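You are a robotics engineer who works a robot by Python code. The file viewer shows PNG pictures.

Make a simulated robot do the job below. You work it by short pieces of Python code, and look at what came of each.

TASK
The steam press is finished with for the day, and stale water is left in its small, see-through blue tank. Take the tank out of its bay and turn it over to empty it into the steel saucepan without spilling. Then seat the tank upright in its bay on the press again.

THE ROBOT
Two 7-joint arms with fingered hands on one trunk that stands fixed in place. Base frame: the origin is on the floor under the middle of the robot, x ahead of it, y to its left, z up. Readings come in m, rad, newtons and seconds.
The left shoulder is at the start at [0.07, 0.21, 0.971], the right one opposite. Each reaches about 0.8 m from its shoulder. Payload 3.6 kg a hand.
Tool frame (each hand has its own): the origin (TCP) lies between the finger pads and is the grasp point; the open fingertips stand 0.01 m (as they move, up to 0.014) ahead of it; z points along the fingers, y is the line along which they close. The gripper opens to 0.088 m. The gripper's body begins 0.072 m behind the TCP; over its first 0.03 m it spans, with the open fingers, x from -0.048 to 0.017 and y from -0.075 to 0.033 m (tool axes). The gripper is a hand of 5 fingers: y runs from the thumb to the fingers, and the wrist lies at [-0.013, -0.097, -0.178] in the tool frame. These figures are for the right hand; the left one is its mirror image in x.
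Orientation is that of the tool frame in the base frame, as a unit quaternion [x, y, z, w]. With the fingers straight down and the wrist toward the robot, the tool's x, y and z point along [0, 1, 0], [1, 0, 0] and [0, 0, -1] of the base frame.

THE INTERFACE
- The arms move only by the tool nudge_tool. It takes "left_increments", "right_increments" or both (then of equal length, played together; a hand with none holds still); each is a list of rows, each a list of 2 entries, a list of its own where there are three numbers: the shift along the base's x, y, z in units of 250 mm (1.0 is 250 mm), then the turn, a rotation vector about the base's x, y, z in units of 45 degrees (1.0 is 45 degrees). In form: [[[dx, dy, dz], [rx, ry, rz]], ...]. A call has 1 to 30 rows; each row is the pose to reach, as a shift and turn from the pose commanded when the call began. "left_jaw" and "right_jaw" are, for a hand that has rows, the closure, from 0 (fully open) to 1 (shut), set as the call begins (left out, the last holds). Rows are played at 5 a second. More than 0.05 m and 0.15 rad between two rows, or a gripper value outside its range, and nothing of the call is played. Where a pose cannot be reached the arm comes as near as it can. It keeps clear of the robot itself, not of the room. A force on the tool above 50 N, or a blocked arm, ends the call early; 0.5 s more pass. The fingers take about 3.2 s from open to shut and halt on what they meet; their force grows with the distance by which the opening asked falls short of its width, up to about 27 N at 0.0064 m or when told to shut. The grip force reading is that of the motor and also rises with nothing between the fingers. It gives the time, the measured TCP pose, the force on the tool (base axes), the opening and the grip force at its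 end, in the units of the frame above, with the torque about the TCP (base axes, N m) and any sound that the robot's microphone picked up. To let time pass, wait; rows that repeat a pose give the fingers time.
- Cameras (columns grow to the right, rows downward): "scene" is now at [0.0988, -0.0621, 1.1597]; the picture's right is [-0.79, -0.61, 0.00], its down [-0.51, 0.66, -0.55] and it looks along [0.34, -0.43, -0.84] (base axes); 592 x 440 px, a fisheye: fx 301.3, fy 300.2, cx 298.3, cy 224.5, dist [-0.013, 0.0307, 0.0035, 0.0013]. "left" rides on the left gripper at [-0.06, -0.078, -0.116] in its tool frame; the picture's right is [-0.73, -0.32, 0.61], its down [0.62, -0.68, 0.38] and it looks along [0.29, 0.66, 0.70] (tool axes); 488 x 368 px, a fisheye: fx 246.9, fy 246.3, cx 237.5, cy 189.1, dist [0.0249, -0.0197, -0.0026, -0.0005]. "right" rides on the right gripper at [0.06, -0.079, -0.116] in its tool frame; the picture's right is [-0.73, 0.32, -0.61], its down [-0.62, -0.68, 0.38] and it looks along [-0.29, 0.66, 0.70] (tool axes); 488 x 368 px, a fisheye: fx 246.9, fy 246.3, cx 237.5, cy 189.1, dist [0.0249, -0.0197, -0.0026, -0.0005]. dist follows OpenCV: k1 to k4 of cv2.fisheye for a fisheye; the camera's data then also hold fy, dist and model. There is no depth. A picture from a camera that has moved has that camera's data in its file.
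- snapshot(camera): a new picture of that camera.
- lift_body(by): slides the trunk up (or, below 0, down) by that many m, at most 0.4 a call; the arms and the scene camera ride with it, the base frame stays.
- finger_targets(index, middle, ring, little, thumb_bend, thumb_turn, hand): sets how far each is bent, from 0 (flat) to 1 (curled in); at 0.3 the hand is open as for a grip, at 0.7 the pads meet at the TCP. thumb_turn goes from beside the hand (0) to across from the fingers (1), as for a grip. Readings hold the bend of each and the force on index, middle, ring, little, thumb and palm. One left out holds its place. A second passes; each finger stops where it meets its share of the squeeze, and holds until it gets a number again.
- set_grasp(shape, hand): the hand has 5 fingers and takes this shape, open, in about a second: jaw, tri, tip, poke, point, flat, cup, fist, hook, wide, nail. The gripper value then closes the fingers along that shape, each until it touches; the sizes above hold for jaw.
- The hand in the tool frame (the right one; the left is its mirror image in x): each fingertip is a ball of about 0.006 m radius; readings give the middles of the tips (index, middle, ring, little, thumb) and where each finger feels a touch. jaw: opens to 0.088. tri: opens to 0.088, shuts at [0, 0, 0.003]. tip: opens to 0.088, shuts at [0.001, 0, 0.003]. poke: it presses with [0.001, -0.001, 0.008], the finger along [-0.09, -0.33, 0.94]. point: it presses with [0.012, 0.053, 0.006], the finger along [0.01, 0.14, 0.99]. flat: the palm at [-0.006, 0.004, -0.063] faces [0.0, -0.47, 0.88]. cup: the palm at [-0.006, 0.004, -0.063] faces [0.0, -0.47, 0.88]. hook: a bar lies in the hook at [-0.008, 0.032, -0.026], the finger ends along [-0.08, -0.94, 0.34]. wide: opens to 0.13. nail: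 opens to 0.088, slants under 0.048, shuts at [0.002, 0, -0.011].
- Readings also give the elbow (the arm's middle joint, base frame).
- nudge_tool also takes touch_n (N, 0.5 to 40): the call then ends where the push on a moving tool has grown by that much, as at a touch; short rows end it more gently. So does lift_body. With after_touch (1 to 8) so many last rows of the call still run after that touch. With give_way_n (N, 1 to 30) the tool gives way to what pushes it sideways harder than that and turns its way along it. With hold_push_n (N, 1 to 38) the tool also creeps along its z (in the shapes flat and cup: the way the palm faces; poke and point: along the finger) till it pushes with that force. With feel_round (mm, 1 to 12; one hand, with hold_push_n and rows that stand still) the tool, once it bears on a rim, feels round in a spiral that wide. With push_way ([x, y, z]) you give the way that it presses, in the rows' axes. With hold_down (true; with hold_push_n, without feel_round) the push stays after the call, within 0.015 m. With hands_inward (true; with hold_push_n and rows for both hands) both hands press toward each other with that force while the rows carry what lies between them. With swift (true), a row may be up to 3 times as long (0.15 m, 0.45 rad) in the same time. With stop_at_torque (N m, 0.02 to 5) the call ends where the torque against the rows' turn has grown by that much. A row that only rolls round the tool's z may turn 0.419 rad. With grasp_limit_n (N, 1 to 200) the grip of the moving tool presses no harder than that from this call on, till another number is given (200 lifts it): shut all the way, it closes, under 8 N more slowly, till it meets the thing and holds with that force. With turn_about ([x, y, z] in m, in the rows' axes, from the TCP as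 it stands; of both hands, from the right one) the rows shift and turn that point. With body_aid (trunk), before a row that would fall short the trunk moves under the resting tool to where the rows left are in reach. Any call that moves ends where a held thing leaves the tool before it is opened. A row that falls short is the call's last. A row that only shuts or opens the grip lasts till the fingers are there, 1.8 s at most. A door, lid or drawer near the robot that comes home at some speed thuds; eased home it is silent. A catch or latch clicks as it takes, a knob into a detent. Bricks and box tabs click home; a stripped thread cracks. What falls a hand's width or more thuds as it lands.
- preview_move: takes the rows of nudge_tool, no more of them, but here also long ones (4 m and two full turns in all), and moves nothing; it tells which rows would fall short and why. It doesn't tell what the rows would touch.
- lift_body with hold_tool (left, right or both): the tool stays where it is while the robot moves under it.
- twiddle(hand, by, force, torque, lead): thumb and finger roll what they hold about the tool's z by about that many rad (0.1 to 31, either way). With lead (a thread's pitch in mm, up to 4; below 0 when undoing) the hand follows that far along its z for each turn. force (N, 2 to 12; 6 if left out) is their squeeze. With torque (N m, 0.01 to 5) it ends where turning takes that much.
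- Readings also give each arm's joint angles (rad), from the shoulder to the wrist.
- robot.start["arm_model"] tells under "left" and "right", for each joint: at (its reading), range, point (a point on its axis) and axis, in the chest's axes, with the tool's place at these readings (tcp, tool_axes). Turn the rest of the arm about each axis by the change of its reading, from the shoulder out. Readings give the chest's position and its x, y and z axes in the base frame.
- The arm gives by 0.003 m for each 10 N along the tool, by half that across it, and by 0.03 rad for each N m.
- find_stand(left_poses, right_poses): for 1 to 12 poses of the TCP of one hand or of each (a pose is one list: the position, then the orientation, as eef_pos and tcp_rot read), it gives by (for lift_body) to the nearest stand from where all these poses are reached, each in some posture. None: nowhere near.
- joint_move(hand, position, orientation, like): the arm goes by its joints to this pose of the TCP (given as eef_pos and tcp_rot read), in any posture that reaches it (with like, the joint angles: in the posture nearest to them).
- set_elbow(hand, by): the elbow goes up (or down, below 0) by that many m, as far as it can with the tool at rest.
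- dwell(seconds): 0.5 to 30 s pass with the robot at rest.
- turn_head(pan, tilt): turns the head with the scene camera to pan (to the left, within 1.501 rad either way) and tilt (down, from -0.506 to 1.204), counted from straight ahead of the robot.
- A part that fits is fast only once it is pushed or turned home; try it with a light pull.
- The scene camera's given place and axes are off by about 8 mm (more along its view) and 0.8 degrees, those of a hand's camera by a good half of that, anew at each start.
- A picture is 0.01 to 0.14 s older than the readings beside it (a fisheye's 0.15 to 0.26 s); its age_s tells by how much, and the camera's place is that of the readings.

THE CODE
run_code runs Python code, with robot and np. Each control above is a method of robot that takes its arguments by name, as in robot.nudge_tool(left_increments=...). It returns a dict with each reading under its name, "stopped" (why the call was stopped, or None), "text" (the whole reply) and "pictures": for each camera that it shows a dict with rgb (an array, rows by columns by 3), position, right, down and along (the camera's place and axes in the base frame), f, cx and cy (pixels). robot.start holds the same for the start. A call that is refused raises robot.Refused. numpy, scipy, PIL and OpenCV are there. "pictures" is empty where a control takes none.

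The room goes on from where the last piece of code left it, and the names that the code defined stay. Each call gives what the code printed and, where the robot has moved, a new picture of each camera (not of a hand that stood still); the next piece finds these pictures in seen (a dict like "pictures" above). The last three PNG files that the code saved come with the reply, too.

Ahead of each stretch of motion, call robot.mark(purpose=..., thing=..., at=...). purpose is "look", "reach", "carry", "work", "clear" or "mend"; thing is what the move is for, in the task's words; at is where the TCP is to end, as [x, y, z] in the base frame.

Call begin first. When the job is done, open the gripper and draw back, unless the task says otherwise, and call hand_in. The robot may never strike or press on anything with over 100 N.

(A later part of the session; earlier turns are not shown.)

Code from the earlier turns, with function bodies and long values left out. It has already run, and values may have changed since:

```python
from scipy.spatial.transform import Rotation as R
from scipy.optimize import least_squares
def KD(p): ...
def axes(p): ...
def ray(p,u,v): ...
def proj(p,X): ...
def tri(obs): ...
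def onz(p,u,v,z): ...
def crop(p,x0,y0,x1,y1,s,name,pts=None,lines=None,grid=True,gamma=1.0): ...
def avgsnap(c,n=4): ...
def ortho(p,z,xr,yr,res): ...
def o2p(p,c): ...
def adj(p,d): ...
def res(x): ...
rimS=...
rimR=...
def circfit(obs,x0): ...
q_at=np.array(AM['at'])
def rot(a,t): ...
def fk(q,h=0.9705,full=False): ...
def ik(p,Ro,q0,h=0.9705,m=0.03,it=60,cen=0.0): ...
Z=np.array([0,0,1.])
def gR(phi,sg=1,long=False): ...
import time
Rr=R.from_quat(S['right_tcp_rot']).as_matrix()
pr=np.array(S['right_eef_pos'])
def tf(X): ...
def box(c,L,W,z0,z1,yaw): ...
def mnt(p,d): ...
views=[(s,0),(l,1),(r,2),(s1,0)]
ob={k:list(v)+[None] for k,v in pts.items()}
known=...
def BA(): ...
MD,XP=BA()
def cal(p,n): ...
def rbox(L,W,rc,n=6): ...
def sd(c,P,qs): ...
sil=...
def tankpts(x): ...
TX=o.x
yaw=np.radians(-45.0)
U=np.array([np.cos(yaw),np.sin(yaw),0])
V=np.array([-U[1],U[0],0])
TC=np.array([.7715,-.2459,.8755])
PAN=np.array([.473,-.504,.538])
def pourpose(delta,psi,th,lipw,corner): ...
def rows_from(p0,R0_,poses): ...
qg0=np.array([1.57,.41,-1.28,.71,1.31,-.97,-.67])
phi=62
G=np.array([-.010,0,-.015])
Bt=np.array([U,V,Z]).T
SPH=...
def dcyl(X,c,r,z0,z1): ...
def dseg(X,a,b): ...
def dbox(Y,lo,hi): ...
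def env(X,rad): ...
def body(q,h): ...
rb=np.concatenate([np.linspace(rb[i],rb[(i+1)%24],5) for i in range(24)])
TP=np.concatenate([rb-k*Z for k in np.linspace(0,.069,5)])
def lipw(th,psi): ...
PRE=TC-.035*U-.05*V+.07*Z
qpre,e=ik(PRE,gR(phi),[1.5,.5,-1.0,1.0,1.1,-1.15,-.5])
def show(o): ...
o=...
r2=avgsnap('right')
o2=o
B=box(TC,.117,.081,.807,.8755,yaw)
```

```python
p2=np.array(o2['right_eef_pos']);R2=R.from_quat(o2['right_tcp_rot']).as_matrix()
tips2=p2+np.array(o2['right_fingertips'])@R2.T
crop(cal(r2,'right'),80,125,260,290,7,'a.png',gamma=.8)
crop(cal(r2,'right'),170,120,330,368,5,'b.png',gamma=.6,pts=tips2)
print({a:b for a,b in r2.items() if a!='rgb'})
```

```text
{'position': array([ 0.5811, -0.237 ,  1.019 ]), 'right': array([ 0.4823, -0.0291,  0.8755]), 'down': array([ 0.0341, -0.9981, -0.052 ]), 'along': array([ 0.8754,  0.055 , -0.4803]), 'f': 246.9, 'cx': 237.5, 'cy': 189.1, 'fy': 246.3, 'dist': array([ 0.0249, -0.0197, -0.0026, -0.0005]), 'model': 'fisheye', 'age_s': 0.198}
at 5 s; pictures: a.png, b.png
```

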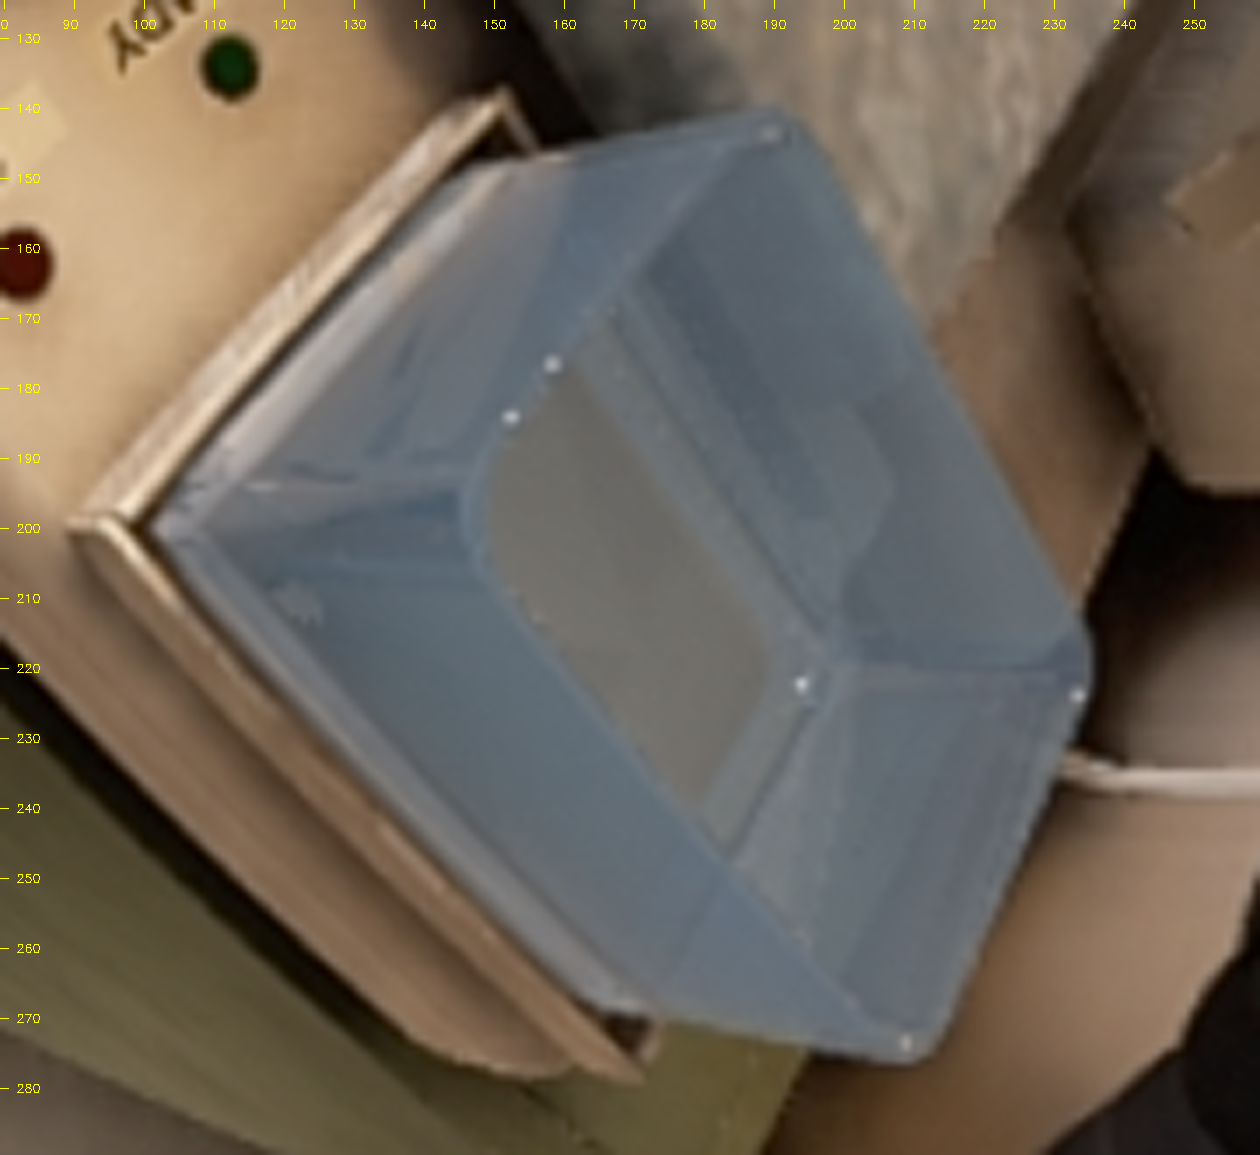

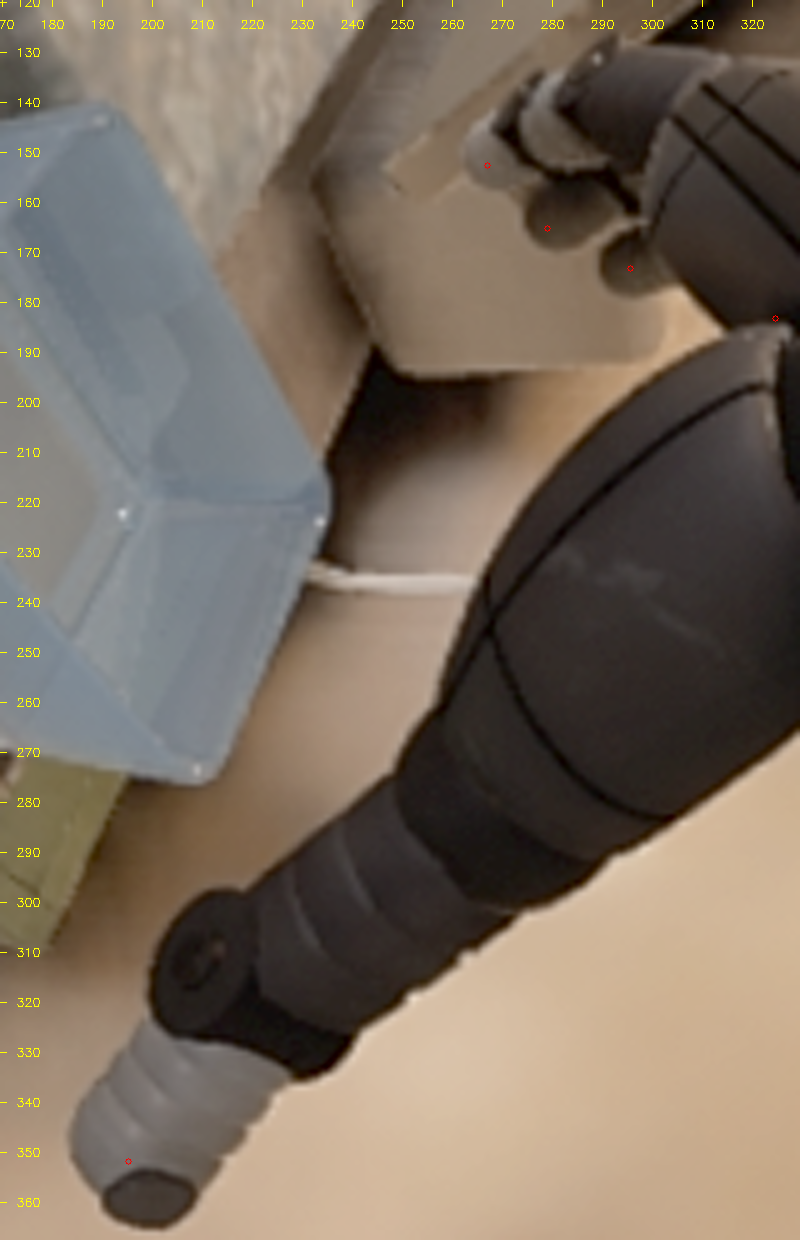

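```python
views.append((r2,2))
for k in ob:ob[k].append(None)
for k,q in {'ready':(112.4,134),'on':(82.6,162.2),'power':(83,107.5),'fFL':(151,136.7),'fFR':(93.5,199.5),'fBR':(171.3,279.5),'lidB':(246,153),'cabBR':(178.5,310.5)}.items():ob[k][4]=q
known+=[(4,tips2[i],q) for i,q in((0,(268,151.5)),(1,(280.5,163.5)),(2,(295.5,173)))]
MD,XP=BA()
for k in XP:print(k,XP[k].round(4),tf(XP[k]))
C=[mnt(p,MD[i]) for p,i in views]
sil.append((4,[(165,145.3),(178,142),(188,140),(193,141.8),(198,149),(206,162),(217,182),(228,202),(234,213.5),(235.5,220),(233,228),(226,244),(218,262),(213.5,273),(209,276.5),(198,275),(185,272.5),(175,270.3)]))
near=[(4,[(158,175),(152,183),(145,197),(147,206),(160,223),(175,241),(195,262.5),(175,153)])]
def f(x):
    P=tankpts(x)
    return np.concatenate([(sd(C[i],P,q)-x[7])*(2 if i==4 else 1) for i,q in sil]+[sd(C[i],P[:24],q) for i,q in near]+[[(x[6]-.008)/.005,(x[7]-.2)/.2]])
o=least_squares(f,[*TX,.2],x_scale=[.01]*7+[1]);print(o.x.round(4),np.degrees(o.x[5]),o.fun.round(1)[-30:]);TX=o.x[:7]
print('pan',circfit([(C[0],rimS),(C[2],rimR)],[.45,-.5,.55,.08]))
# water line / floor line on the far wall
for q in ((185,195),(176,196)):
    oo,d=ray(C[4],*q);t=(.0385-(oo-TC)@V)/(d@V);print(tf(oo+t*d))
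```

```text
27.824857969532303 [[ 0.0097  0.0007 -0.0031 -0.0082 -0.0127 -0.0186]
 [ 0.0002 -0.0003  0.0009 -0.0028  0.0068 -0.0021]
 [ 0.0018  0.0028  0.0022  0.0078  0.0015 -0.0031]] [ 1.9 -0.1 -0.2 -0.6 -0.6  0.5  1.  -0.5 -0.2 -0.4  0.7  0.2  0.5  0.7
 -0.9  0.1  0.5 -0.6  0.1 -0.8 -0.3  0.  -0.  -1.3  1.2  0.1  1.6  0.1
  0.9  0.4 -0.7  0.6 -1.2  1.3  0.4 -0.1]
ready [ 0.7154 -0.1679  0.8079] [-0.0948  0.0155  0.8079]
on [ 0.6842 -0.2001  0.8075] [-0.0941 -0.0293  0.8075]
power [ 0.6774 -0.1502  0.8104] [-0.1342  0.0012  0.8104]
tFL [ 0.7573 -0.1778  0.8768] [-0.0582  0.0381  0.8768]
tFR [ 0.7039 -0.2345  0.8738] [-0.0559 -0.0398  0.8738]
tBR [ 0.784  -0.3139  0.8782] [ 0.057  -0.0392  0.8782]
tBL [ 0.8414 -0.2582  0.8773] [0.0581 0.0408 0.8773]
fFL [ 0.7589 -0.1647  0.8186] [-0.0663  0.0485  0.8186]
fFR [ 0.6921 -0.2335  0.8172] [-0.0649 -0.0473  0.8172]
fBR [ 0.7838 -0.3248  0.82  ] [ 0.0645 -0.0471  0.82  ]
cabBR [ 0.8493 -0.4031  0.7644] [ 0.1662 -0.0561  0.7644]
cabFR [ 0.5046 -0.0695  0.7619] [-0.3134 -0.064   0.7619]
htip [ 0.3579 -0.2759  0.5445] [-0.2713 -0.3137  0.5445]
hroot [ 0.4341 -0.4274  0.5187] [-0.1102 -0.3669  0.5187]
lidB [ 0.8035 -0.1886  0.9106] [-0.0179  0.0632  0.9106]
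lidT [ 0.6962 -0.0854  1.1673] [-0.1667  0.0603  1.1673]
socket [ 0.9424 -0.353   1.0205] [0.1966 0.0451 1.0205]
switch [ 0.7159 -0.5603  1.2597] [ 0.183  -0.2616  1.2597]
[ 0.7726 -0.2455  0.8748  0.1197  0.0848 -0.7706  0.0116  0.1454] -44.149271906257056 [ 0.  -0.  -0.2  0.3 -0.3 -0.9 -0.6  0.8  0.6  0.5  0.2  1.  -0.  -0.4
 -1.1 -0.3 -0.1  0.6  0.5 -0.1  0.4  0.2  0.1 -0.4  0.2  0.7 -0.3  0.8
  0.7 -0.3]
pan (array([ 0.4743, -0.5053,  0.5379,  0.088 ]), np.float64(0.006010839760273293))
[0.0118 0.0385 0.8264]
[0.0127 0.0385 0.8112]
at 5 s; pictures: none, as the robot has not moved
```

```python
yaw=np.radians(-44.4);U=np.array([np.cos(yaw),np.sin(yaw),0]);V=np.array([-U[1],U[0],0]);Bt=np.array([U,V,Z]).T
TC=np.array([.7724,-.2455,.875]);PAN=np.array([.474,-.505,.538]);G=np.array([-.009,0,-.0145]);Rg=Bt.T@gR(phi)
PG=TC+Bt@G;RG=gR(phi)
for delta in (-45,-35):
 for drop in (.06,.10,.14,.18):
  for psi in (-110,-120,-130,-140):
    ps=[(PG,RG),(PG+.03*Z,RG),(PG+.04*Z-.2*V-.03*U,RG)]
    for th in range(0,151,10):
        p,Ro,Rt=pourpose(delta,psi,th,lipw(th,psi),(1,-1));ps.append((p+drop*Z,Ro))
    t=robot.preview_move(right_increments=rows_from(p2,R2,ps))['text']
    print(delta,drop,psi,t.split('right fingertips')[0][:200].replace('\n',' '))
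print(t)
```

```text
-45 0.06 -110 every row is in reach 
-45 0.06 -120 right hand would fall short: row 9, 10, 11, 12, 13, 14, 15, 16, 17, 18, 19 (row 9: joint 7 at its end (1 is at the shoulder); short by 0.002 m and 0.052 rad; another posture of the arm reaches the las
-45 0.06 -130 right hand would fall short: row 11, 12, 13, 14, 15, 16, 17, 18, 19 (row 11: joint 7 at its end (1 is at the shoulder); short by 0.014 m and 0.209 rad; another posture of the arm reaches the last pose
-45 0.06 -140 every row is in reach 
-45 0.1 -110 right hand would fall short: row 10, 11, 12, 13, 14, 15, 16, 17, 18, 19 (row 10: joint 3, 5 at its end (1 is at the shoulder); short by 0.005 m and 0.105 rad; another posture of the arm reaches the la
-45 0.1 -120 every row is in reach 
-45 0.1 -130 right hand would fall short: row 11, 12, 13, 14, 15, 16, 17, 18, 19 (row 11: joint 7 at its end (1 is at the shoulder); short by 0.011 m and 0.175 rad; another posture of the arm reaches the last pose
-45 0.1 -140 right hand would fall short: row 12, 13, 14, 15, 16, 17, 18, 19 (row 12: joint 3, 7 at its end (1 is at the shoulder); short by 0.01 m and 0.14 rad; another posture of the arm reaches the last pose; w
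-45 0.14 -110 right hand would fall short: row 11, 12, 13, 14, 15, 16, 17, 18, 19 (row 11: joint 3, 5 at its end (1 is at the shoulder); short by 0.003 m and 0.052 rad; another posture of the arm reaches the last p
-45 0.14 -120 every row is in reach 
-45 0.14 -130 right hand would fall short: row 12, 13, 14, 15, 16, 17, 18, 19 (row 12: joint 3, 7 at its end (1 is at the shoulder); short by 0.014 m and 0.192 rad; another posture of the arm reaches the last pose;
-45 0.14 -140 right hand would fall short: row 12, 13, 14, 15, 16, 17, 18, 19 (row 12: joint 3, 7 at its end (1 is at the shoulder); short by 0.003 m and 0.035 rad; another posture of the arm reaches the last pose;
-45 0.18 -110 right hand would fall short: row 17, 18, 19 (row 17: joint 1, 3, 5 at its end (1 is at the shoulder); short by 0.014 m and 0.157 rad; another posture of the arm reaches the last pose; with body_aid th
-45 0.18 -120 right hand would fall short: row 17, 18, 19 (row 17: joint 6 at its end (1 is at the shoulder); short by 0.003 m and 0.035 rad; another posture of the arm reaches the last pose; with body_aid the robo
-45 0.18 -130 right hand would fall short: row 18, 19 (row 18: joint 3, 6 at its end (1 is at the shoulder); short by 0.014 m and 0.175 rad; another posture of the arm reaches the last pose; with body_aid the robot
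-45 0.18 -140 right hand would fall short: row 13, 14, 16, 17, 18, 19 (row 13: joint 3, 7 at its end (1 is at the shoulder); short by 0.005 m and 0.087 rad; another posture of the arm reaches the last pose; with bo
-35 0.06 -110 right hand would fall short: row 13, 14, 15, 16, 17, 18, 19 (row 13: joint 1 at its end (1 is at the shoulder); short by 0.013 m and 0.175 rad; another posture of the arm reaches the last pose; with b
-35 0.06 -120 right hand would fall short: row 10, 11, 12, 13, 14, 15, 16, 17, 18, 19 (row 10: joint 7 at its end (1 is at the shoulder); short by 0.006 m and 0.122 rad; another posture of the arm reaches the last 
-35 0.06 -130 right hand would fall short: row 11, 12, 13, 14, 15, 16, 17, 18, 19 (row 11: joint 7 at its end (1 is at the shoulder); short by 0.01 m and 0.14 rad; another posture of the arm reaches the last pose; 
-35 0.06 -140 every row is in reach 
-35 0.1 -110 right hand would fall short: row 11, 12, 13, 14, 15, 16, 17, 18, 19 (row 11: joint 3, 5 at its end (1 is at the shoulder); short by 0.012 m and 0.175 rad; another posture of the arm reaches the last p
-35 0.1 -120 every row is in reach 
-35 0.1 -130 right hand would fall short: row 12, 13, 14, 15, 16, 17, 18, 19 (row 12: joint 3, 7 at its end (1 is at the shoulder); short by 0.015 m and 0.209 rad; another posture of the arm reaches the last pose;
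-35 0.1 -140 right hand would fall short: row 12, 13, 14, 15, 16, 17, 18, 19 (row 12: joint 3, 7 at its end (1 is at the shoulder); short by 0.006 m and 0.087 rad; another posture of the arm reaches the last pose;
-35 0.14 -110 right hand would fall short: row 12, 13, 14, 15, 16, 17, 18, 19 (row 12: joint 3, 5 at its end (1 is at the shoulder); short by 0.009 m and 0.14 rad; another posture of the arm reaches the last pose; 
-35 0.14 -120 every row is in reach 
-35 0.14 -130 right hand would fall short: row 12, 13, 14, 15, 16, 17, 18, 19 (row 12: joint 3, 7 at its end (1 is at the shoulder); short by 0.006 m and 0.087 rad; another posture of the arm reaches the last pose;
-35 0.14 -140 right hand would fall short: row 13, 14, 15, 16, 17, 18, 19 (row 13: joint 3, 7 at its end (1 is at the shoulder); short by 0.01 m and 0.14 rad; another posture of the arm reaches the last pose; with 
-35 0.18 -110 right hand would fall short: row 16, 17, 18, 19 (row 16: joint 1, 3 at its end (1 is at the shoulder); short by 0.011 m and 0.14 rad; another posture of the arm reaches the last pose; with body_aid th
-35 0.18 -120 every row is in reach 
-35 0.18 -130 right hand would fall short: row 19 (row 19: joint 2, 3 at its end (1 is at the shoulder); short by 0.011 m and 0.157 rad; another posture of the arm reaches the last pose; with body_aid the robot loo
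-35 0.18 -140 right hand would fall short: row 18, 19 (row 18: joint 2, 3 at its end (1 is at the shoulder); short by 0.015 m and 0.209 rad; another posture of the arm reaches the last pose; with body_aid the robot
right hand would fall short: row 18, 19 (row 18: joint 2, 3 at its end (1 is at the shoulder); short by 0.015 m and 0.209 rad; another posture of the arm reaches the last pose; with body_aid the robot looks for a place from which the rows are in reach)
right fingertips at the last pose, as now bent (base frame): [[0.439, -0.592, 0.895], [0.449, -0.595, 0.885], [0.454, -0.598, 0.872], [0.451, -0.6, 0.849], [0.421, -0.46, 0.851]]
at 5 s; pictures: scene
```

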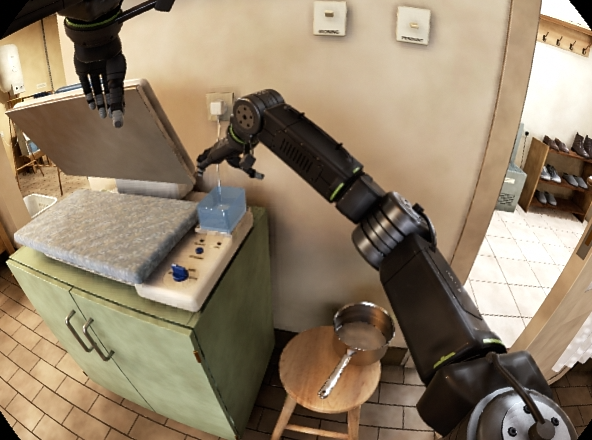

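```python
q2=np.array(o2['right_joint angles'])
def interp(poses,n):
    out=[]
    for (a,A),(b,B_) in zip(poses[:-1],poses[1:]):
        rv=R.from_matrix(B_@A.T).as_rotvec();k=max(1,int(np.ceil(max(np.linalg.norm(b-a)/.02,np.linalg.norm(rv)/.06))))
        for t in np.arange(1,k+1)/k:out.append((a+(b-a)*t,R.from_rotvec(rv*t).as_matrix()@A))
    return out
def plan(delta,psi0,psi1,drop,thmax=140):
    ps=[(PG,RG),(PG+.03*Z,RG),(PG+.04*Z-.2*V-.03*U,RG)]
    for th in range(0,thmax+1,10):
        psi=np.interp(th,[0,140],[psi0,psi1])
        p,Ro,Rt=pourpose(delta,psi,th,lipw(th,psi),(1,-1));ps.append((p+drop*Z,Ro))
    return ps
import re
t0=time.time()
for delta in (-45,):
 for drop in (0,.05,.10):
  print('delta',delta,'drop',drop,'psi1:',list(range(-80,-171,-10)))
  for psi0 in range(-80,-171,-10):
    row=[]
    for psi1 in range(-80,-171,-10):
        t=robot.preview_move(right_increments=rows_from(p2,R2,plan(delta,psi0,psi1,drop)))['text']
        m=re.search(r'short: row (\d+)',t);row.append(' ok' if m is None else '%3d'%((int(m.group(1))-4)*10))
    print(psi0,' '.join(row))
print(time.time()-t0)
```

```text
delta -45 drop 0 psi1: [-80, -90, -100, -110, -120, -130, -140, -150, -160, -170]
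-80  70  80  90 100  ok  ok  ok  ok  ok  ok
-90  80  90  90 110  ok  ok  ok  ok  ok  ok
-100  80  90 100 110  ok  ok  ok  ok  ok  ok
-110  90 100 100 120  ok  ok  ok  ok  ok  ok
-120  90 100 110 120  ok  ok  ok  ok  ok  ok
-130 100 100 110 130  ok  ok  ok  ok  ok  ok
-140 100 110 120 130  ok  ok  ok  ok  90  90
-150 100 110 120 130  ok  ok  80  90  90 100
-160 100 110 120 130  80  80  90  90 100 100
-170 110  70  70  80  80  80  90  90 100 100
delta -45 drop 0.05 psi1: [-80, -90, -100, -110, -120, -130, -140, -150, -160, -170]
-80  40  40  40  40  40  50  50  40  40  50
-90  40  40  50  50  50  50  50  50  50  50
-100  50  50  50  50  50  50  ok  ok  60  60
-110  50  50  80  ok  ok  50  50  60  ok  90
-120 100 110  40  50  50  60  60  70  80  90
-130  50  50  50  60  60  ok  ok  ok  90 100
-140  50  60  60  60  ok  ok  ok  90 100 100
-150  60  60  60  ok  ok  ok  90  90 100 110
-160  60 120  70  ok  ok  80  80 100 100 110
-170 110  70  70  ok  80  ok  ok 100 100 110
delta -45 drop 0.1 psi1: [-80, -90, -100, -110, -120, -130, -140, -150, -160, -170]
-80  50  50  60  60  60  60  60  60  60  60
-90  60  60  60  60  60  60  60  60  60  60
-100  60  60  60  60  60  60  60  ok  60  70
-110  60  60  60  60  ok  ok  ok  70  70  80
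-120  90 120  ok  ok  ok  60  70  70  80  80
-130 110 120  ok  ok  60  70  70  80  80 110
-140 110 130  60  70  70  70  80  80 100 110
-150  60  60  70  70  70  80  80  ok  ok 110
-160  70  70  70  70  80  80  80  90  90 120
-170  70  70  80  80  80  80  90 100 110 120
101.08266377449036
at 5 s; pictures: scene
```

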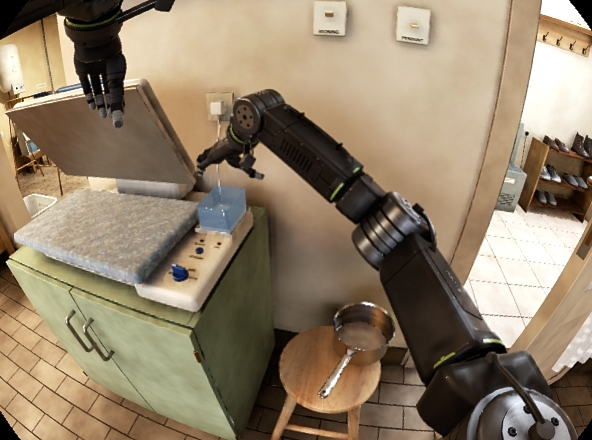

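```python
def simpath(ps,q,h=.9705,cen=0):
    out=[];prev=fk(q,h)
    for P_ in ps:
        for a,A in interp([prev,P_],0):q,e=ik(a,A,q,h,m=.05,it=12,cen=cen)
        prev=P_;out.append((q.copy(),e))
    return out
for a,b in ((-110,-145),(-130,-140),(-95,-150)):
    ps=plan(-45,a,b,0,150);print(a,b)
    for i,((q,e),(p,Ro)) in enumerate(zip(simpath(ps,q2),ps)):
        Rt=Ro@Rg.T
        print((i-3)*10,q.round(2),round(e,3),fk(q,full=True)[2][3].round(2),min(env(*body(q,.9705)).values()),min(env(p+(TP-G)@Rt.T,0).values()))
    back=ps+ps[-3:2:-2]+ps[3::-1]
    print(len(back),robot.preview_move(right_increments=rows_from(p2,R2,back))['text'].split('right fingertips')[0])
```

```text
-110 -145
-30 [ 1.47  0.37 -0.97  0.71  1.07 -1.06 -0.73] 0.0 [ 0.36 -0.3   0.96] 0.017 -0.006
-20 [ 1.53  0.35 -0.97  0.66  1.08 -1.1  -0.75] 0.0 [ 0.37 -0.29  0.98] -0.004 0.021
-10 [ 1.25  1.06 -0.83  1.6   1.26 -1.26 -0.53] 0.0 [ 0.24 -0.47  0.94] 0.108 0.103
0 [ 0.51  1.37 -1.02  1.89  0.44 -0.65  0.44] 0.0 [ 0.13 -0.51  0.9 ] 0.067 0.024
10 [ 0.47  1.41 -0.99  1.86  0.45 -0.5   0.59] 0.0 [ 0.12 -0.51  0.91] 0.071 0.019
20 [ 0.4   1.44 -0.94  1.83  0.36 -0.33  0.82] 0.0 [ 0.11 -0.51  0.92] 0.072 0.016
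30 [ 0.17  1.44 -0.73  1.79  0.04 -0.19  1.25] 0.0 [ 0.1  -0.51  0.92] 0.07 0.013
40 [-0.24  1.33 -0.26  1.74 -0.24 -0.07  1.55] 0.0 [ 0.08 -0.51  0.89] 0.069 0.011
50 [-0.36  1.15 -0.04  1.68 -0.27  0.06  1.55] 0.0 [ 0.05 -0.49  0.84] 0.066 0.01
60 [-0.36  0.98  0.07  1.6  -0.26  0.2   1.52] 0.0 [ 0.04 -0.47  0.8 ] 0.062 0.011
70 [-0.34  0.83  0.16  1.52 -0.23  0.34  1.5 ] 0.0 [ 0.03 -0.44  0.77] 0.06 0.014
80 [-0.3   0.71  0.23  1.43 -0.19  0.48  1.48] 0.0 [ 0.03 -0.42  0.75] 0.058 0.02
90 [-0.26  0.61  0.29  1.34 -0.13  0.61  1.47] 0.0 [ 0.03 -0.39  0.73] 0.059 0.03
100 [-0.22  0.53  0.33  1.25 -0.07  0.74  1.47] 0.0 [ 0.04 -0.37  0.71] 0.047 0.032
110 [-0.17  0.46  0.38  1.19 -0.    0.84  1.48] 0.0 [ 0.05 -0.36  0.7 ] 0.038 0.039
120 [-0.13  0.39  0.42  1.14  0.06  0.93  1.5 ] 0.0 [ 0.06 -0.34  0.69] 0.033 0.051
130 [-0.08  0.33  0.45  1.11  0.13  1.    1.53] 0.0 [ 0.07 -0.32  0.68] 0.03 0.068
140 [-0.04  0.27  0.49  1.1   0.2   1.06  1.55] 0.0 [ 0.08 -0.31  0.68] 0.024 0.088
150 [0.01 0.24 0.51 1.07 0.26 1.13 1.62] 0.0 [ 0.1  -0.3   0.68] 0.017 0.108
30 every row is in reach

-130 -140
-30 [ 1.47  0.37 -0.97  0.71  1.07 -1.06 -0.73] 0.0 [ 0.36 -0.3   0.96] 0.017 -0.006
-20 [ 1.53  0.35 -0.97  0.66  1.08 -1.1  -0.75] 0.0 [ 0.37 -0.29  0.98] -0.004 0.021
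-10 [ 1.25  1.06 -0.83  1.6   1.26 -1.26 -0.53] 0.0 [ 0.24 -0.47  0.94] 0.108 0.103
0 [ 0.61  1.2  -1.01  1.79  0.38 -0.99  0.65] 0.0 [ 0.16 -0.49  0.87] 0.067 0.024
10 [ 0.54  1.26 -0.97  1.81  0.35 -0.83  0.8 ] 0.0 [ 0.14 -0.5   0.88] 0.071 0.019
20 [ 0.46  1.32 -0.92  1.82  0.26 -0.66  1.02] 0.0 [ 0.13 -0.5   0.89] 0.072 0.016
30 [ 0.32  1.36 -0.84  1.81  0.05 -0.5   1.34] 0.0 [ 0.11 -0.51  0.9 ] 0.07 0.013
40 [ 0.1   1.37 -0.65  1.79 -0.32 -0.38  1.78] 0.0 [ 0.1  -0.51  0.9 ] 0.069 0.011
50 [-0.21  1.27 -0.32  1.74 -0.76 -0.29  2.22] 0.0 [ 0.08 -0.5   0.87] 0.066 0.01
60 [-0.35  0.93  0.07  1.67 -1.13 -0.03  2.37] 0.0 [ 0.04 -0.46  0.79] 0.062 0.011
70 [-0.26  0.54  0.38  1.59 -1.14  0.33  2.16] 0.0 [ 0.03 -0.38  0.72] 0.06 0.014
80 [-0.18  0.38  0.53  1.49 -1.01  0.54  1.99] 0.0 [ 0.04 -0.34  0.69] 0.058 0.02
90 [-0.12  0.29  0.63  1.39 -0.88  0.69  1.9 ] 0.0 [ 0.06 -0.32  0.68] 0.059 0.03
100 [-0.06  0.24  0.71  1.28 -0.77  0.83  1.85] 0.0 [ 0.07 -0.3   0.68] 0.047 0.032
110 [-0.01  0.21  0.77  1.19 -0.67  0.94  1.84] 0.0 [ 0.09 -0.29  0.68] 0.038 0.039
120 [ 0.04  0.18  0.82  1.12 -0.58  1.02  1.86] 0.0 [ 0.1  -0.29  0.67] 0.033 0.051
130 [ 0.08  0.16  0.86  1.07 -0.49  1.09  1.9 ] 0.0 [ 0.11 -0.28  0.67] 0.03 0.068
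140 [ 0.13  0.12  0.89  1.05 -0.41  1.13  1.94] 0.0 [ 0.13 -0.27  0.67] 0.024 0.088
150 [ 0.17  0.09  0.92  1.03 -0.33  1.16  2.  ] 0.0 [ 0.14 -0.26  0.68] 0.017 0.108
30 every row is in reach

-95 -150
-30 [ 1.47  0.37 -0.97  0.71  1.07 -1.06 -0.73] 0.0 [ 0.36 -0.3   0.96] 0.017 -0.006
-20 [ 1.53  0.35 -0.97  0.66  1.08 -1.1  -0.75] 0.0 [ 0.37 -0.29  0.98] -0.004 0.021
-10 [ 1.25  1.06 -0.83  1.6   1.26 -1.26 -0.53] 0.0 [ 0.24 -0.47  0.94] 0.108 0.103
0 [ 0.49  1.48 -1.07  1.89  0.61 -0.37  0.15] 0.0 [ 0.11 -0.51  0.93] 0.067 0.024
10 [ 0.5   1.5  -1.08  1.85  0.76 -0.24  0.17] 0.0 [ 0.1  -0.51  0.94] 0.071 0.019
20 [ 0.52  1.51 -1.12  1.8   0.98 -0.1   0.12] 0.0 [ 0.1  -0.51  0.94] 0.072 0.016
30 [ 0.91  1.51 -1.56  1.74  0.93  0.08  0.34] 0.0 [ 0.11 -0.51  0.94] 0.07 0.013
40 [ 0.88  1.51 -1.57  1.68  1.02  0.25  0.39] 0.0 [ 0.11 -0.51  0.94] 0.069 0.011
50 [ 0.83  1.48 -1.59  1.61  1.13  0.43  0.44] 0.0 [ 0.11 -0.51  0.93] 0.066 0.01
60 [ 0.78  1.45 -1.61  1.54  1.22  0.63  0.49] 0.0 [ 0.12 -0.51  0.92] 0.062 0.011
70 [ 0.72  1.4  -1.63  1.46  1.31  0.82  0.56] 0.0 [ 0.12 -0.51  0.91] 0.06 0.014
80 [ 0.65  1.35 -1.64  1.39  1.41  1.02  0.63] 0.0 [ 0.13 -0.5   0.89] 0.058 0.02
90 [ 0.59  1.29 -1.63  1.31  1.5   1.2   0.71] 0.0 [ 0.13 -0.5   0.88] 0.059 0.03
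100 [ 0.53  1.22 -1.61  1.24  1.59  1.36  0.79] 0.0 [ 0.14 -0.49  0.86] 0.047 0.032
110 [ 0.18  1.13 -1.1   1.19  1.49  1.36  0.86] 0.0 [ 0.11 -0.48  0.82] 0.038 0.039
120 [-0.01  0.99 -0.74  1.16  1.38  1.36  0.92] 0.0 [ 0.09 -0.46  0.79] 0.033 0.051
130 [-0.08  0.84 -0.47  1.14  1.27  1.36  0.98] 0.0 [ 0.08 -0.43  0.76] 0.03 0.068
140 [-0.1   0.69 -0.26  1.13  1.16  1.36  1.05] 0.0 [ 0.07 -0.4   0.73] 0.024 0.088
150 [-0.07  0.56 -0.09  1.1   1.03  1.36  1.2 ] 0.0 [ 0.08 -0.37  0.71] 0.017 0.108
30 every row is in reach
at 5 s; pictures: scene
```

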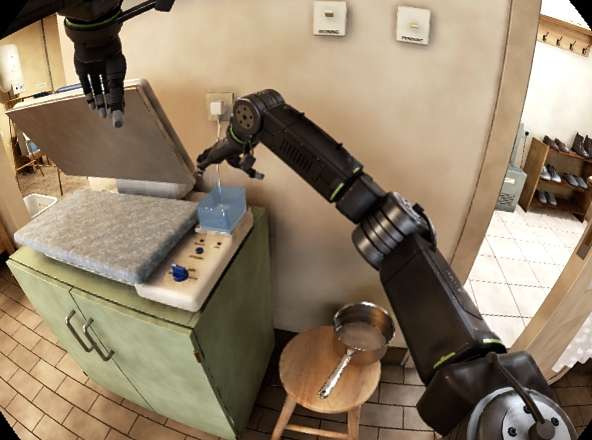

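```python
from scipy.interpolate import PchipInterpolator
last=o2
def cur(): return np.array(last['right_eef_pos']),R.from_quat(last['right_tcp_rot']).as_matrix()
def go(poses,**kw):
    global last
    last=robot.nudge_tool(right_increments=rows_from(*cur(),poses),**kw);show(last);print('tank frame',tf(cur()[0]),'rot err deg',np.degrees(Bt.T@R.from_matrix(cur()[1]@poses[-1][1].T).as_rotvec()).round(2));return last
def W(u,v,z): return np.array([TC[0],TC[1],0])+u*U+v*V+z*Z
def L(x): return [float(a) for a in x]
robot.mark(purpose='reach',thing='blue tank',at=L(PG))
way=[(-.032,-.045,.938),(-.026,-.036,.925),(-.020,-.025,.911),(-.015,-.015,.899),(-.011,-.008,.890),(-.009,-.005,.883)]
go([(W(*w),RG) for w in way],right_jaw=.185)
if last['stopped'] is None and abs(last['right_width']-.106)<.005:
    go([(W(*w),RG) for w in [(-.009,-.003,.878),(-.009,-.002,.873),(-.009,-.001,.868),(-.009,0,.864),(-.009,0,.8605)]],touch_n=3)
r3=avgsnap('right');s3=avgsnap('scene')
B=box(TC,.119,.084,.807,.875,yaw)
crop(cal(r3,'right'),80,90,380,368,4,'a.png',gamma=.8)
crop(cal(s3,'scene'),170,140,290,260,9,'b.png',gamma=.8)
```

```text
None {'t': 7.3, 'right_eef_pos': [0.7619, -0.2455, 0.8823], 'right_tcp_rot': [0.368, 0.897, -0.088, 0.228], 'right_contact_force': [-6.8, -4.9, 0.2], 'right_moment': [0.26, -0.22, 0.07], 'right_width': 0.1064, 'right_grasp_force': 0.0, 'right_shape': 'wide', 'right_bend': [0.25, 0.26, 0.23, 0.16, 0.0, 1.0], 'right_finger forces': [0.0, 8.4, 0.0, 0.0, 0.0, 0.1], 'right_fingertips': [[0.0051, 0.0584, -0.0036], [-0.0085, 0.0558, 0.0001], [-0.023, 0.0595, -0.0051], [-0.0352, 0.0576, -0.0227], [0.0004, -0.0598, -0.0042]], 'right_touch': [None, [-0.0085, 0.0655, -0.0268], None, None, None], 'right_joint angles': [1.485, 0.407, -0.956, 0.782, 1.058, -1.105, -0.695],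 'right_elbow': [0.3589, -0.3097, 0.9625], "right joints allow a turn about the tool's z of": [1.396, -0.175], 'chest position': [0.0012, -0.0021, 0.9719]}
  > right joints allow a turn about the tool's z of: [1.396, -0.175]
tank frame [-0.0075 -0.0073  0.8823] rot err deg [ 0.57 -0.29 -0.07]
stopped in row 2 (right hand): the force on the tool changed by as much as was asked; the commanded pose now lies on the row's line, as far along as the tool got {'t': 8.2, 'right_eef_pos': [0.7631, -0.2479, 0.8805], 'right_tcp_rot': [0.369, 0.897, -0.085, 0.229], 'right_contact_force': [-5.9, -6.5, -1.9], 'right_moment': [0.12, -0.12, 0.03], 'right_width': 0.1069, 'right_grasp_force': 0.1, 'right_shape': 'wide', 'right_bend': [0.25, 0.24, 0.23, 0.16, 0.0, 1.0], 'right_finger forces': [0.0, 9.1, 0.0, 0.0, 0.0, 0.0], 'right_fingertips': [[0.0051, 0.0584, -0.0036], [-0.0077, 0.059, -0.0021], [-0.023, 0.0595, -0.0051], [-0.0352, 0.0576, -0.0227], [0.0004, -0.0598, -0.0042]], 'right_touch': [None, [-0.0075, 0.0667, -0.0284], None, None, None], 'right_joint angles': [1.478, 0.415, -0.949, 0.787, 1.059, -1.1, -0.7], 'right_elbow': [0.3616, -0.3101, 0.9606], "right joints allow a turn about the tool's z of": [1.396, -0.175], 'chest position': [0.0031, -0.0031, 0.9716]}
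  > right joints allow a turn about the tool's z of: [1.396, -0.175]
  > stopped in row 2 (right hand): the force on the tool changed by as much as was asked; the commanded pose now lies on the row's line, as far along as the tool got
tank frame [-0.005  -0.0082  0.8805] rot err deg [ 0.95 -0.26 -0.09]
at 8 s; pictures: scene, right, a.png, b.png
```

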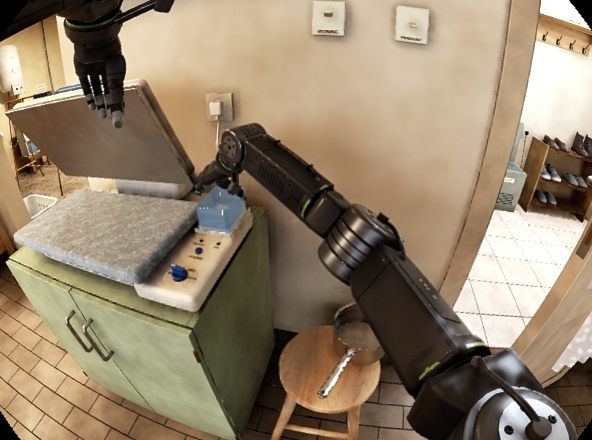

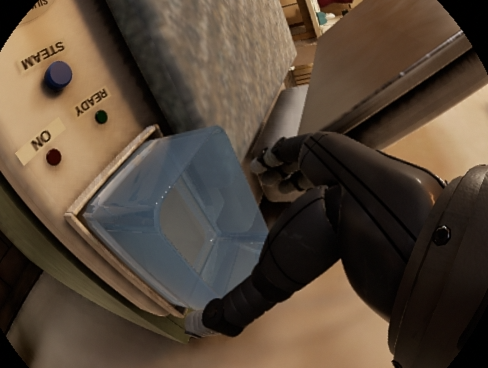

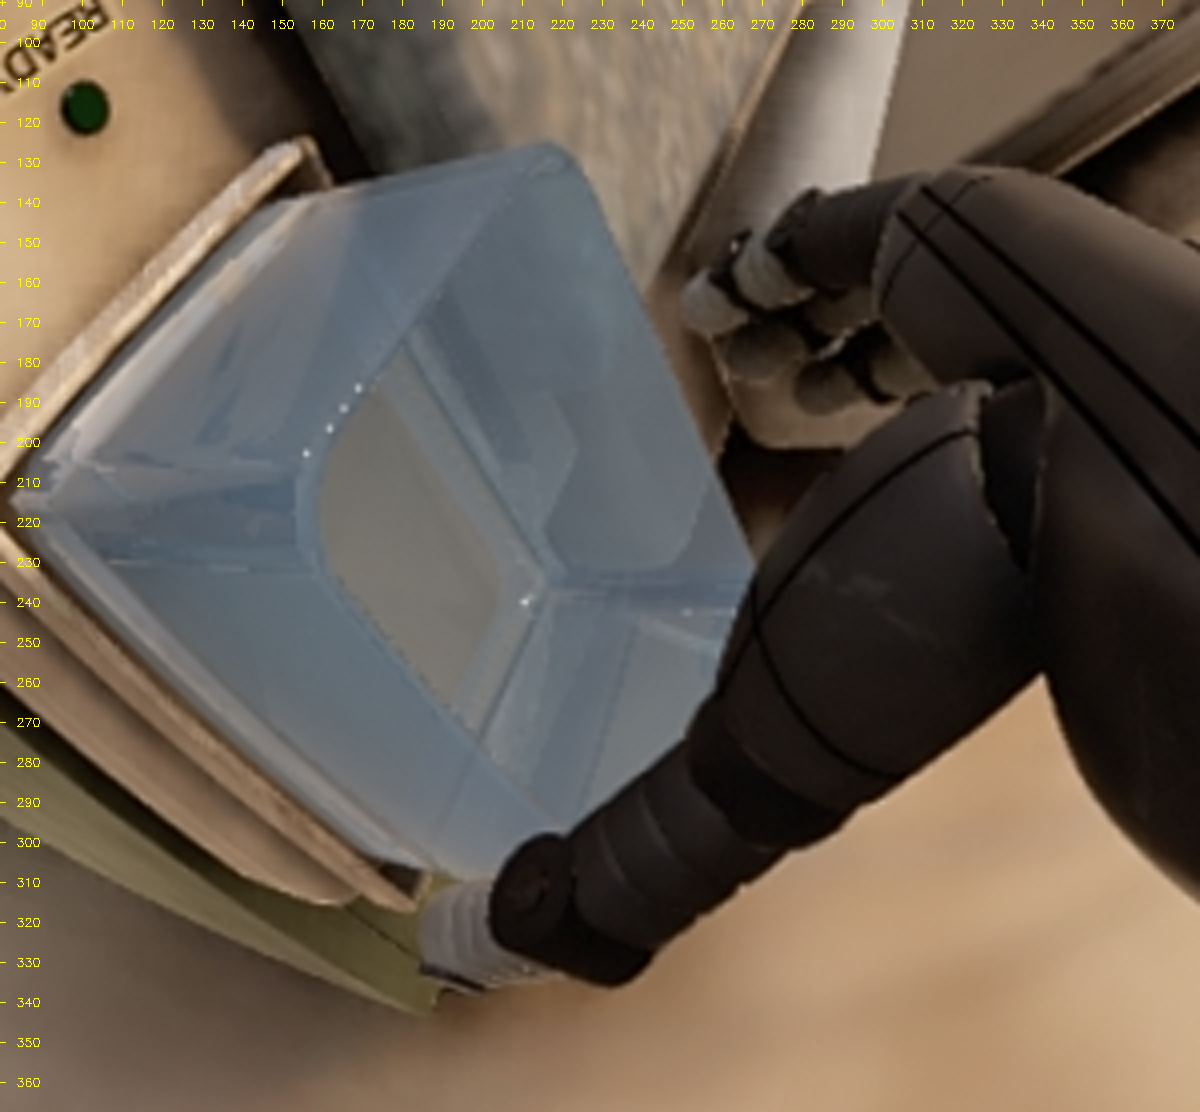

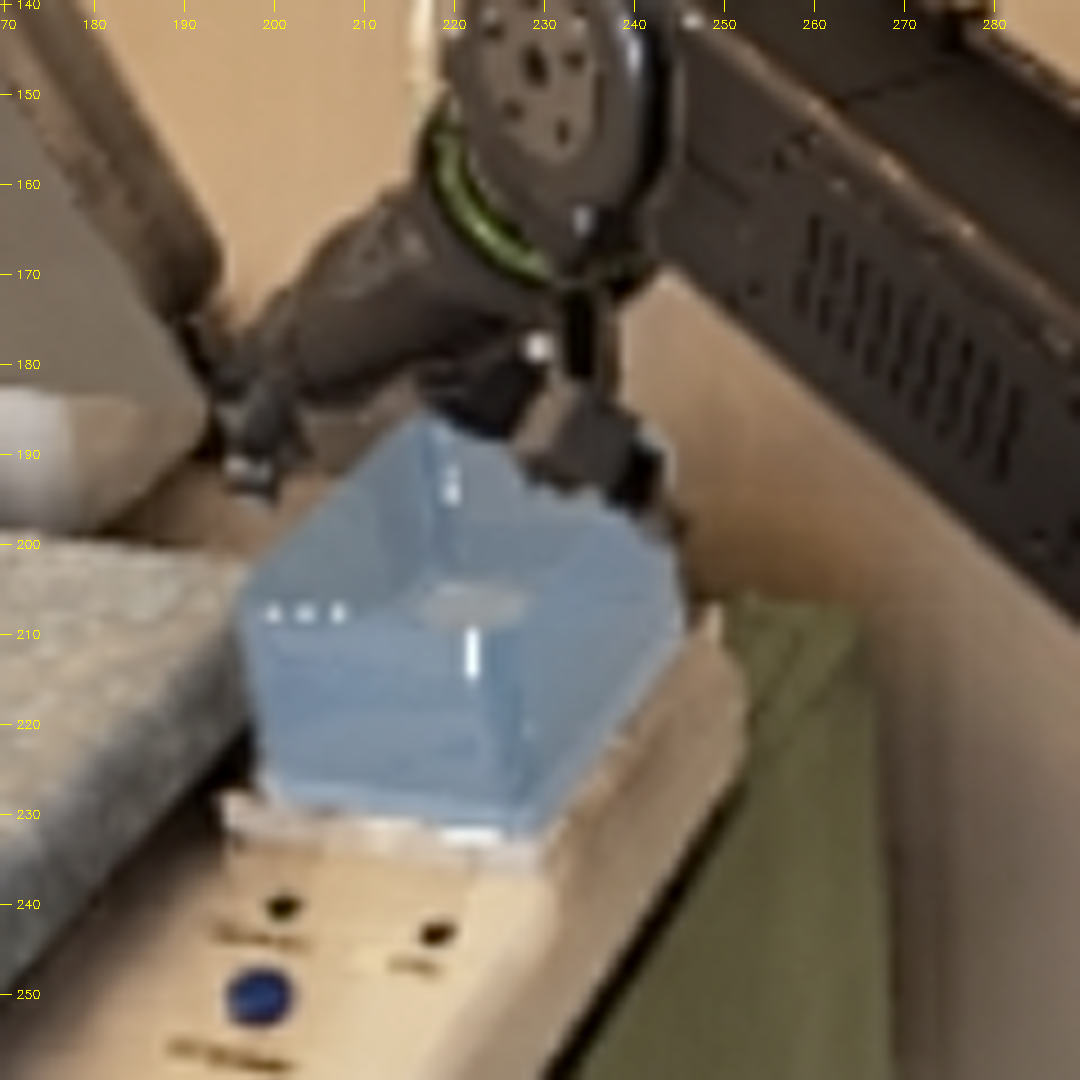

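```python
oo,d=ray(C[4],246,153);t=(.0585-(oo-TC)@V)/(d@V);print('plate corner',tf(oo+t*d))
print(proj(cal(r3,'right'),[XP['ready'],XP['on'],XP['fFL'],XP['fBR']]).round(1))
robot.mark(purpose='mend',thing='blue tank',at=L(W(-.02,-.007,.879)))
p,Rm=cur()
go([(p-.004*U-.003*V,Rm),(p-.011*U-.004*V-.001*Z,Rm)])
r4=avgsnap('right')
print(proj(cal(r4,'right'),[XP['ready'],XP['on'],XP['fFL'],XP['fBR']]).round(1))
crop(cal(r4,'right'),40,90,340,368,4,'a.png',gamma=.8,lines=B,pts=[XP['ready'],XP['on'],XP['fFL'],XP['fBR'],XP['cabBR']])
```

```text
plate corner [-0.0208  0.0585  0.9129]
[[103.  113.4]
 [ 55.4 153.5]
 [158.5 120.9]
 [185.6 316.8]]
None {'t': 10.2, 'right_eef_pos': [0.7499, -0.2413, 0.882], 'right_tcp_rot': [0.369, 0.897, -0.089, 0.228], 'right_contact_force': [-0.4, 0.3, -1.1], 'right_moment': [0.0, 0.05, -0.03], 'right_width': 0.1071, 'right_grasp_force': 0.0, 'right_shape': 'wide', 'right_bend': [0.25, 0.24, 0.23, 0.16, 0.0, 1.0], 'right_finger forces': [0.0, 0.1, 0.1, 0.1, 0.0, 0.0], 'right_fingertips': [[0.0051, 0.0584, -0.0036], [-0.0106, 0.0588, -0.0016], [-0.023, 0.0595, -0.0051], [-0.0352, 0.0576, -0.0227], [0.0004, -0.0598, -0.0042]], 'right_joint angles': [1.452, 0.459, -0.955, 0.913, 1.038, -1.134, -0.621], 'right_elbow': [0.3566, -0.326, 0.9543], "right joints allow a turn about the tool's z of": [1.396, -0.349], 'chest position': [0.003, -0.0006, 0.9712]}
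  > right joints allow a turn about the tool's z of: [1.396, -0.349]
tank frame [-0.019  -0.0127  0.882 ] rot err deg [-0.45 -0.06 -0.11]
[[114.8 129.1]
 [ 71.4 169.6]
 [167.2 134.7]
 [192.9 318.6]]
at 10 s; pictures: scene, right, a.png
```

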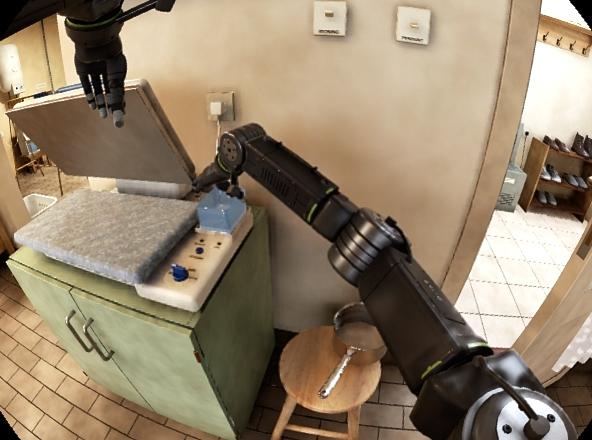

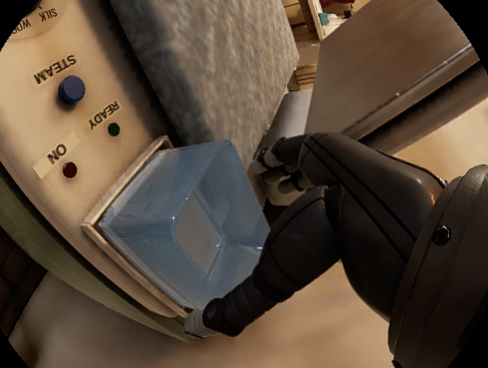

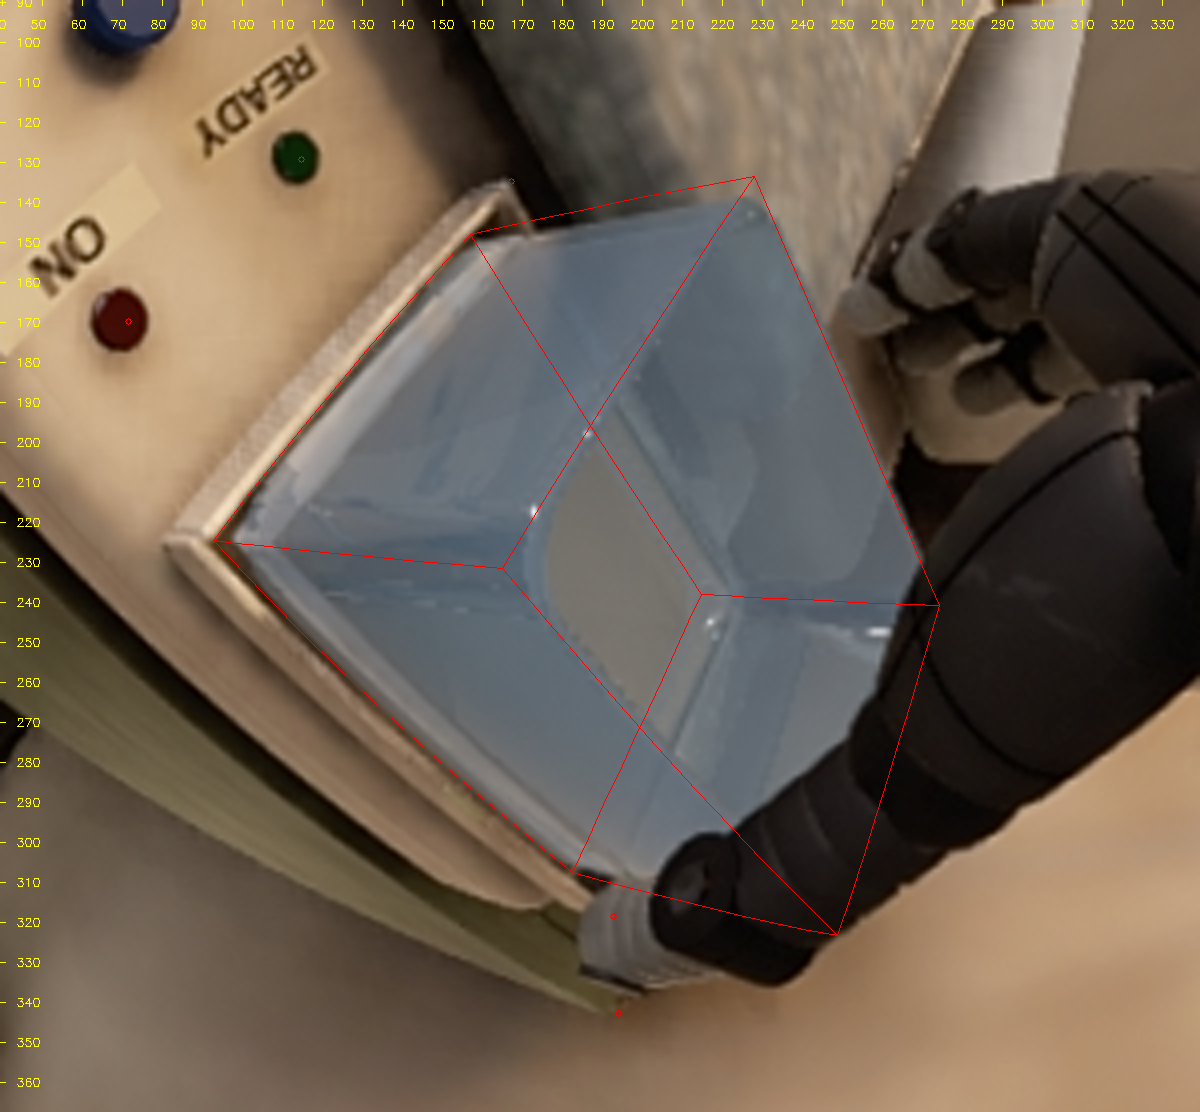

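```python
def ontoolx(c,pp,RR,u,v,x):
    oo,d=ray(c,u,v);oo=RR.T@(oo-pp);d=RR.T@d;return (oo+d*(x-oo[0])/d[0]).round(4)
for n,q,x in (('ring tip',(410.5,126.5),-.023),('ring DIP',(412.5,119),-.025),('ring PIP',(418,105.5),-.027),('little PIP',(428,102),-.041),('idx PIP',(406,107),.009),('idx tip',(399,129),.005)):
    print(n,ontoolx(C[3],pr,Rr,*q,x))
p4,R4=cur()
for n,q,x in (('idx tip',(256,166),.005),('idx DIP',(264,158),.007),('idx PIP',(281,150),.009),('mid tip',(271,176),-.0106),('mid DIP',(280,168),-.01),('ring tip',(284,186),-.023),('ring DIP',(295,181),-.025)):
    print(n,ontoolx(cal(r4,'right'),p4,R4,*q,x))
crop(C[3],385,75,445,140,16,'a.png',gamma=.45)
crop(r4,240,120,330,205,12,'b.png',gamma=.5)
```

```text
ring tip [-0.023   0.0495 -0.    ]
ring DIP [-0.025   0.049  -0.0124]
ring PIP [-0.027   0.0431 -0.0355]
little PIP [-0.041   0.0348 -0.0429]
idx PIP [ 0.009   0.0385 -0.0345]
idx tip [0.005  0.0499 0.0023]
idx tip [ 0.005   0.0638 -0.0008]
idx DIP [ 0.007   0.0628 -0.0123]
idx PIP [ 0.009   0.0515 -0.0346]
mid tip [-0.0106  0.0676 -0.0007]
mid DIP [-0.01    0.0702 -0.0106]
ring tip [-0.023   0.0652 -0.0043]
ring DIP [-0.025   0.0673 -0.0138]
at 10 s; pictures: a.png, b.png
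```

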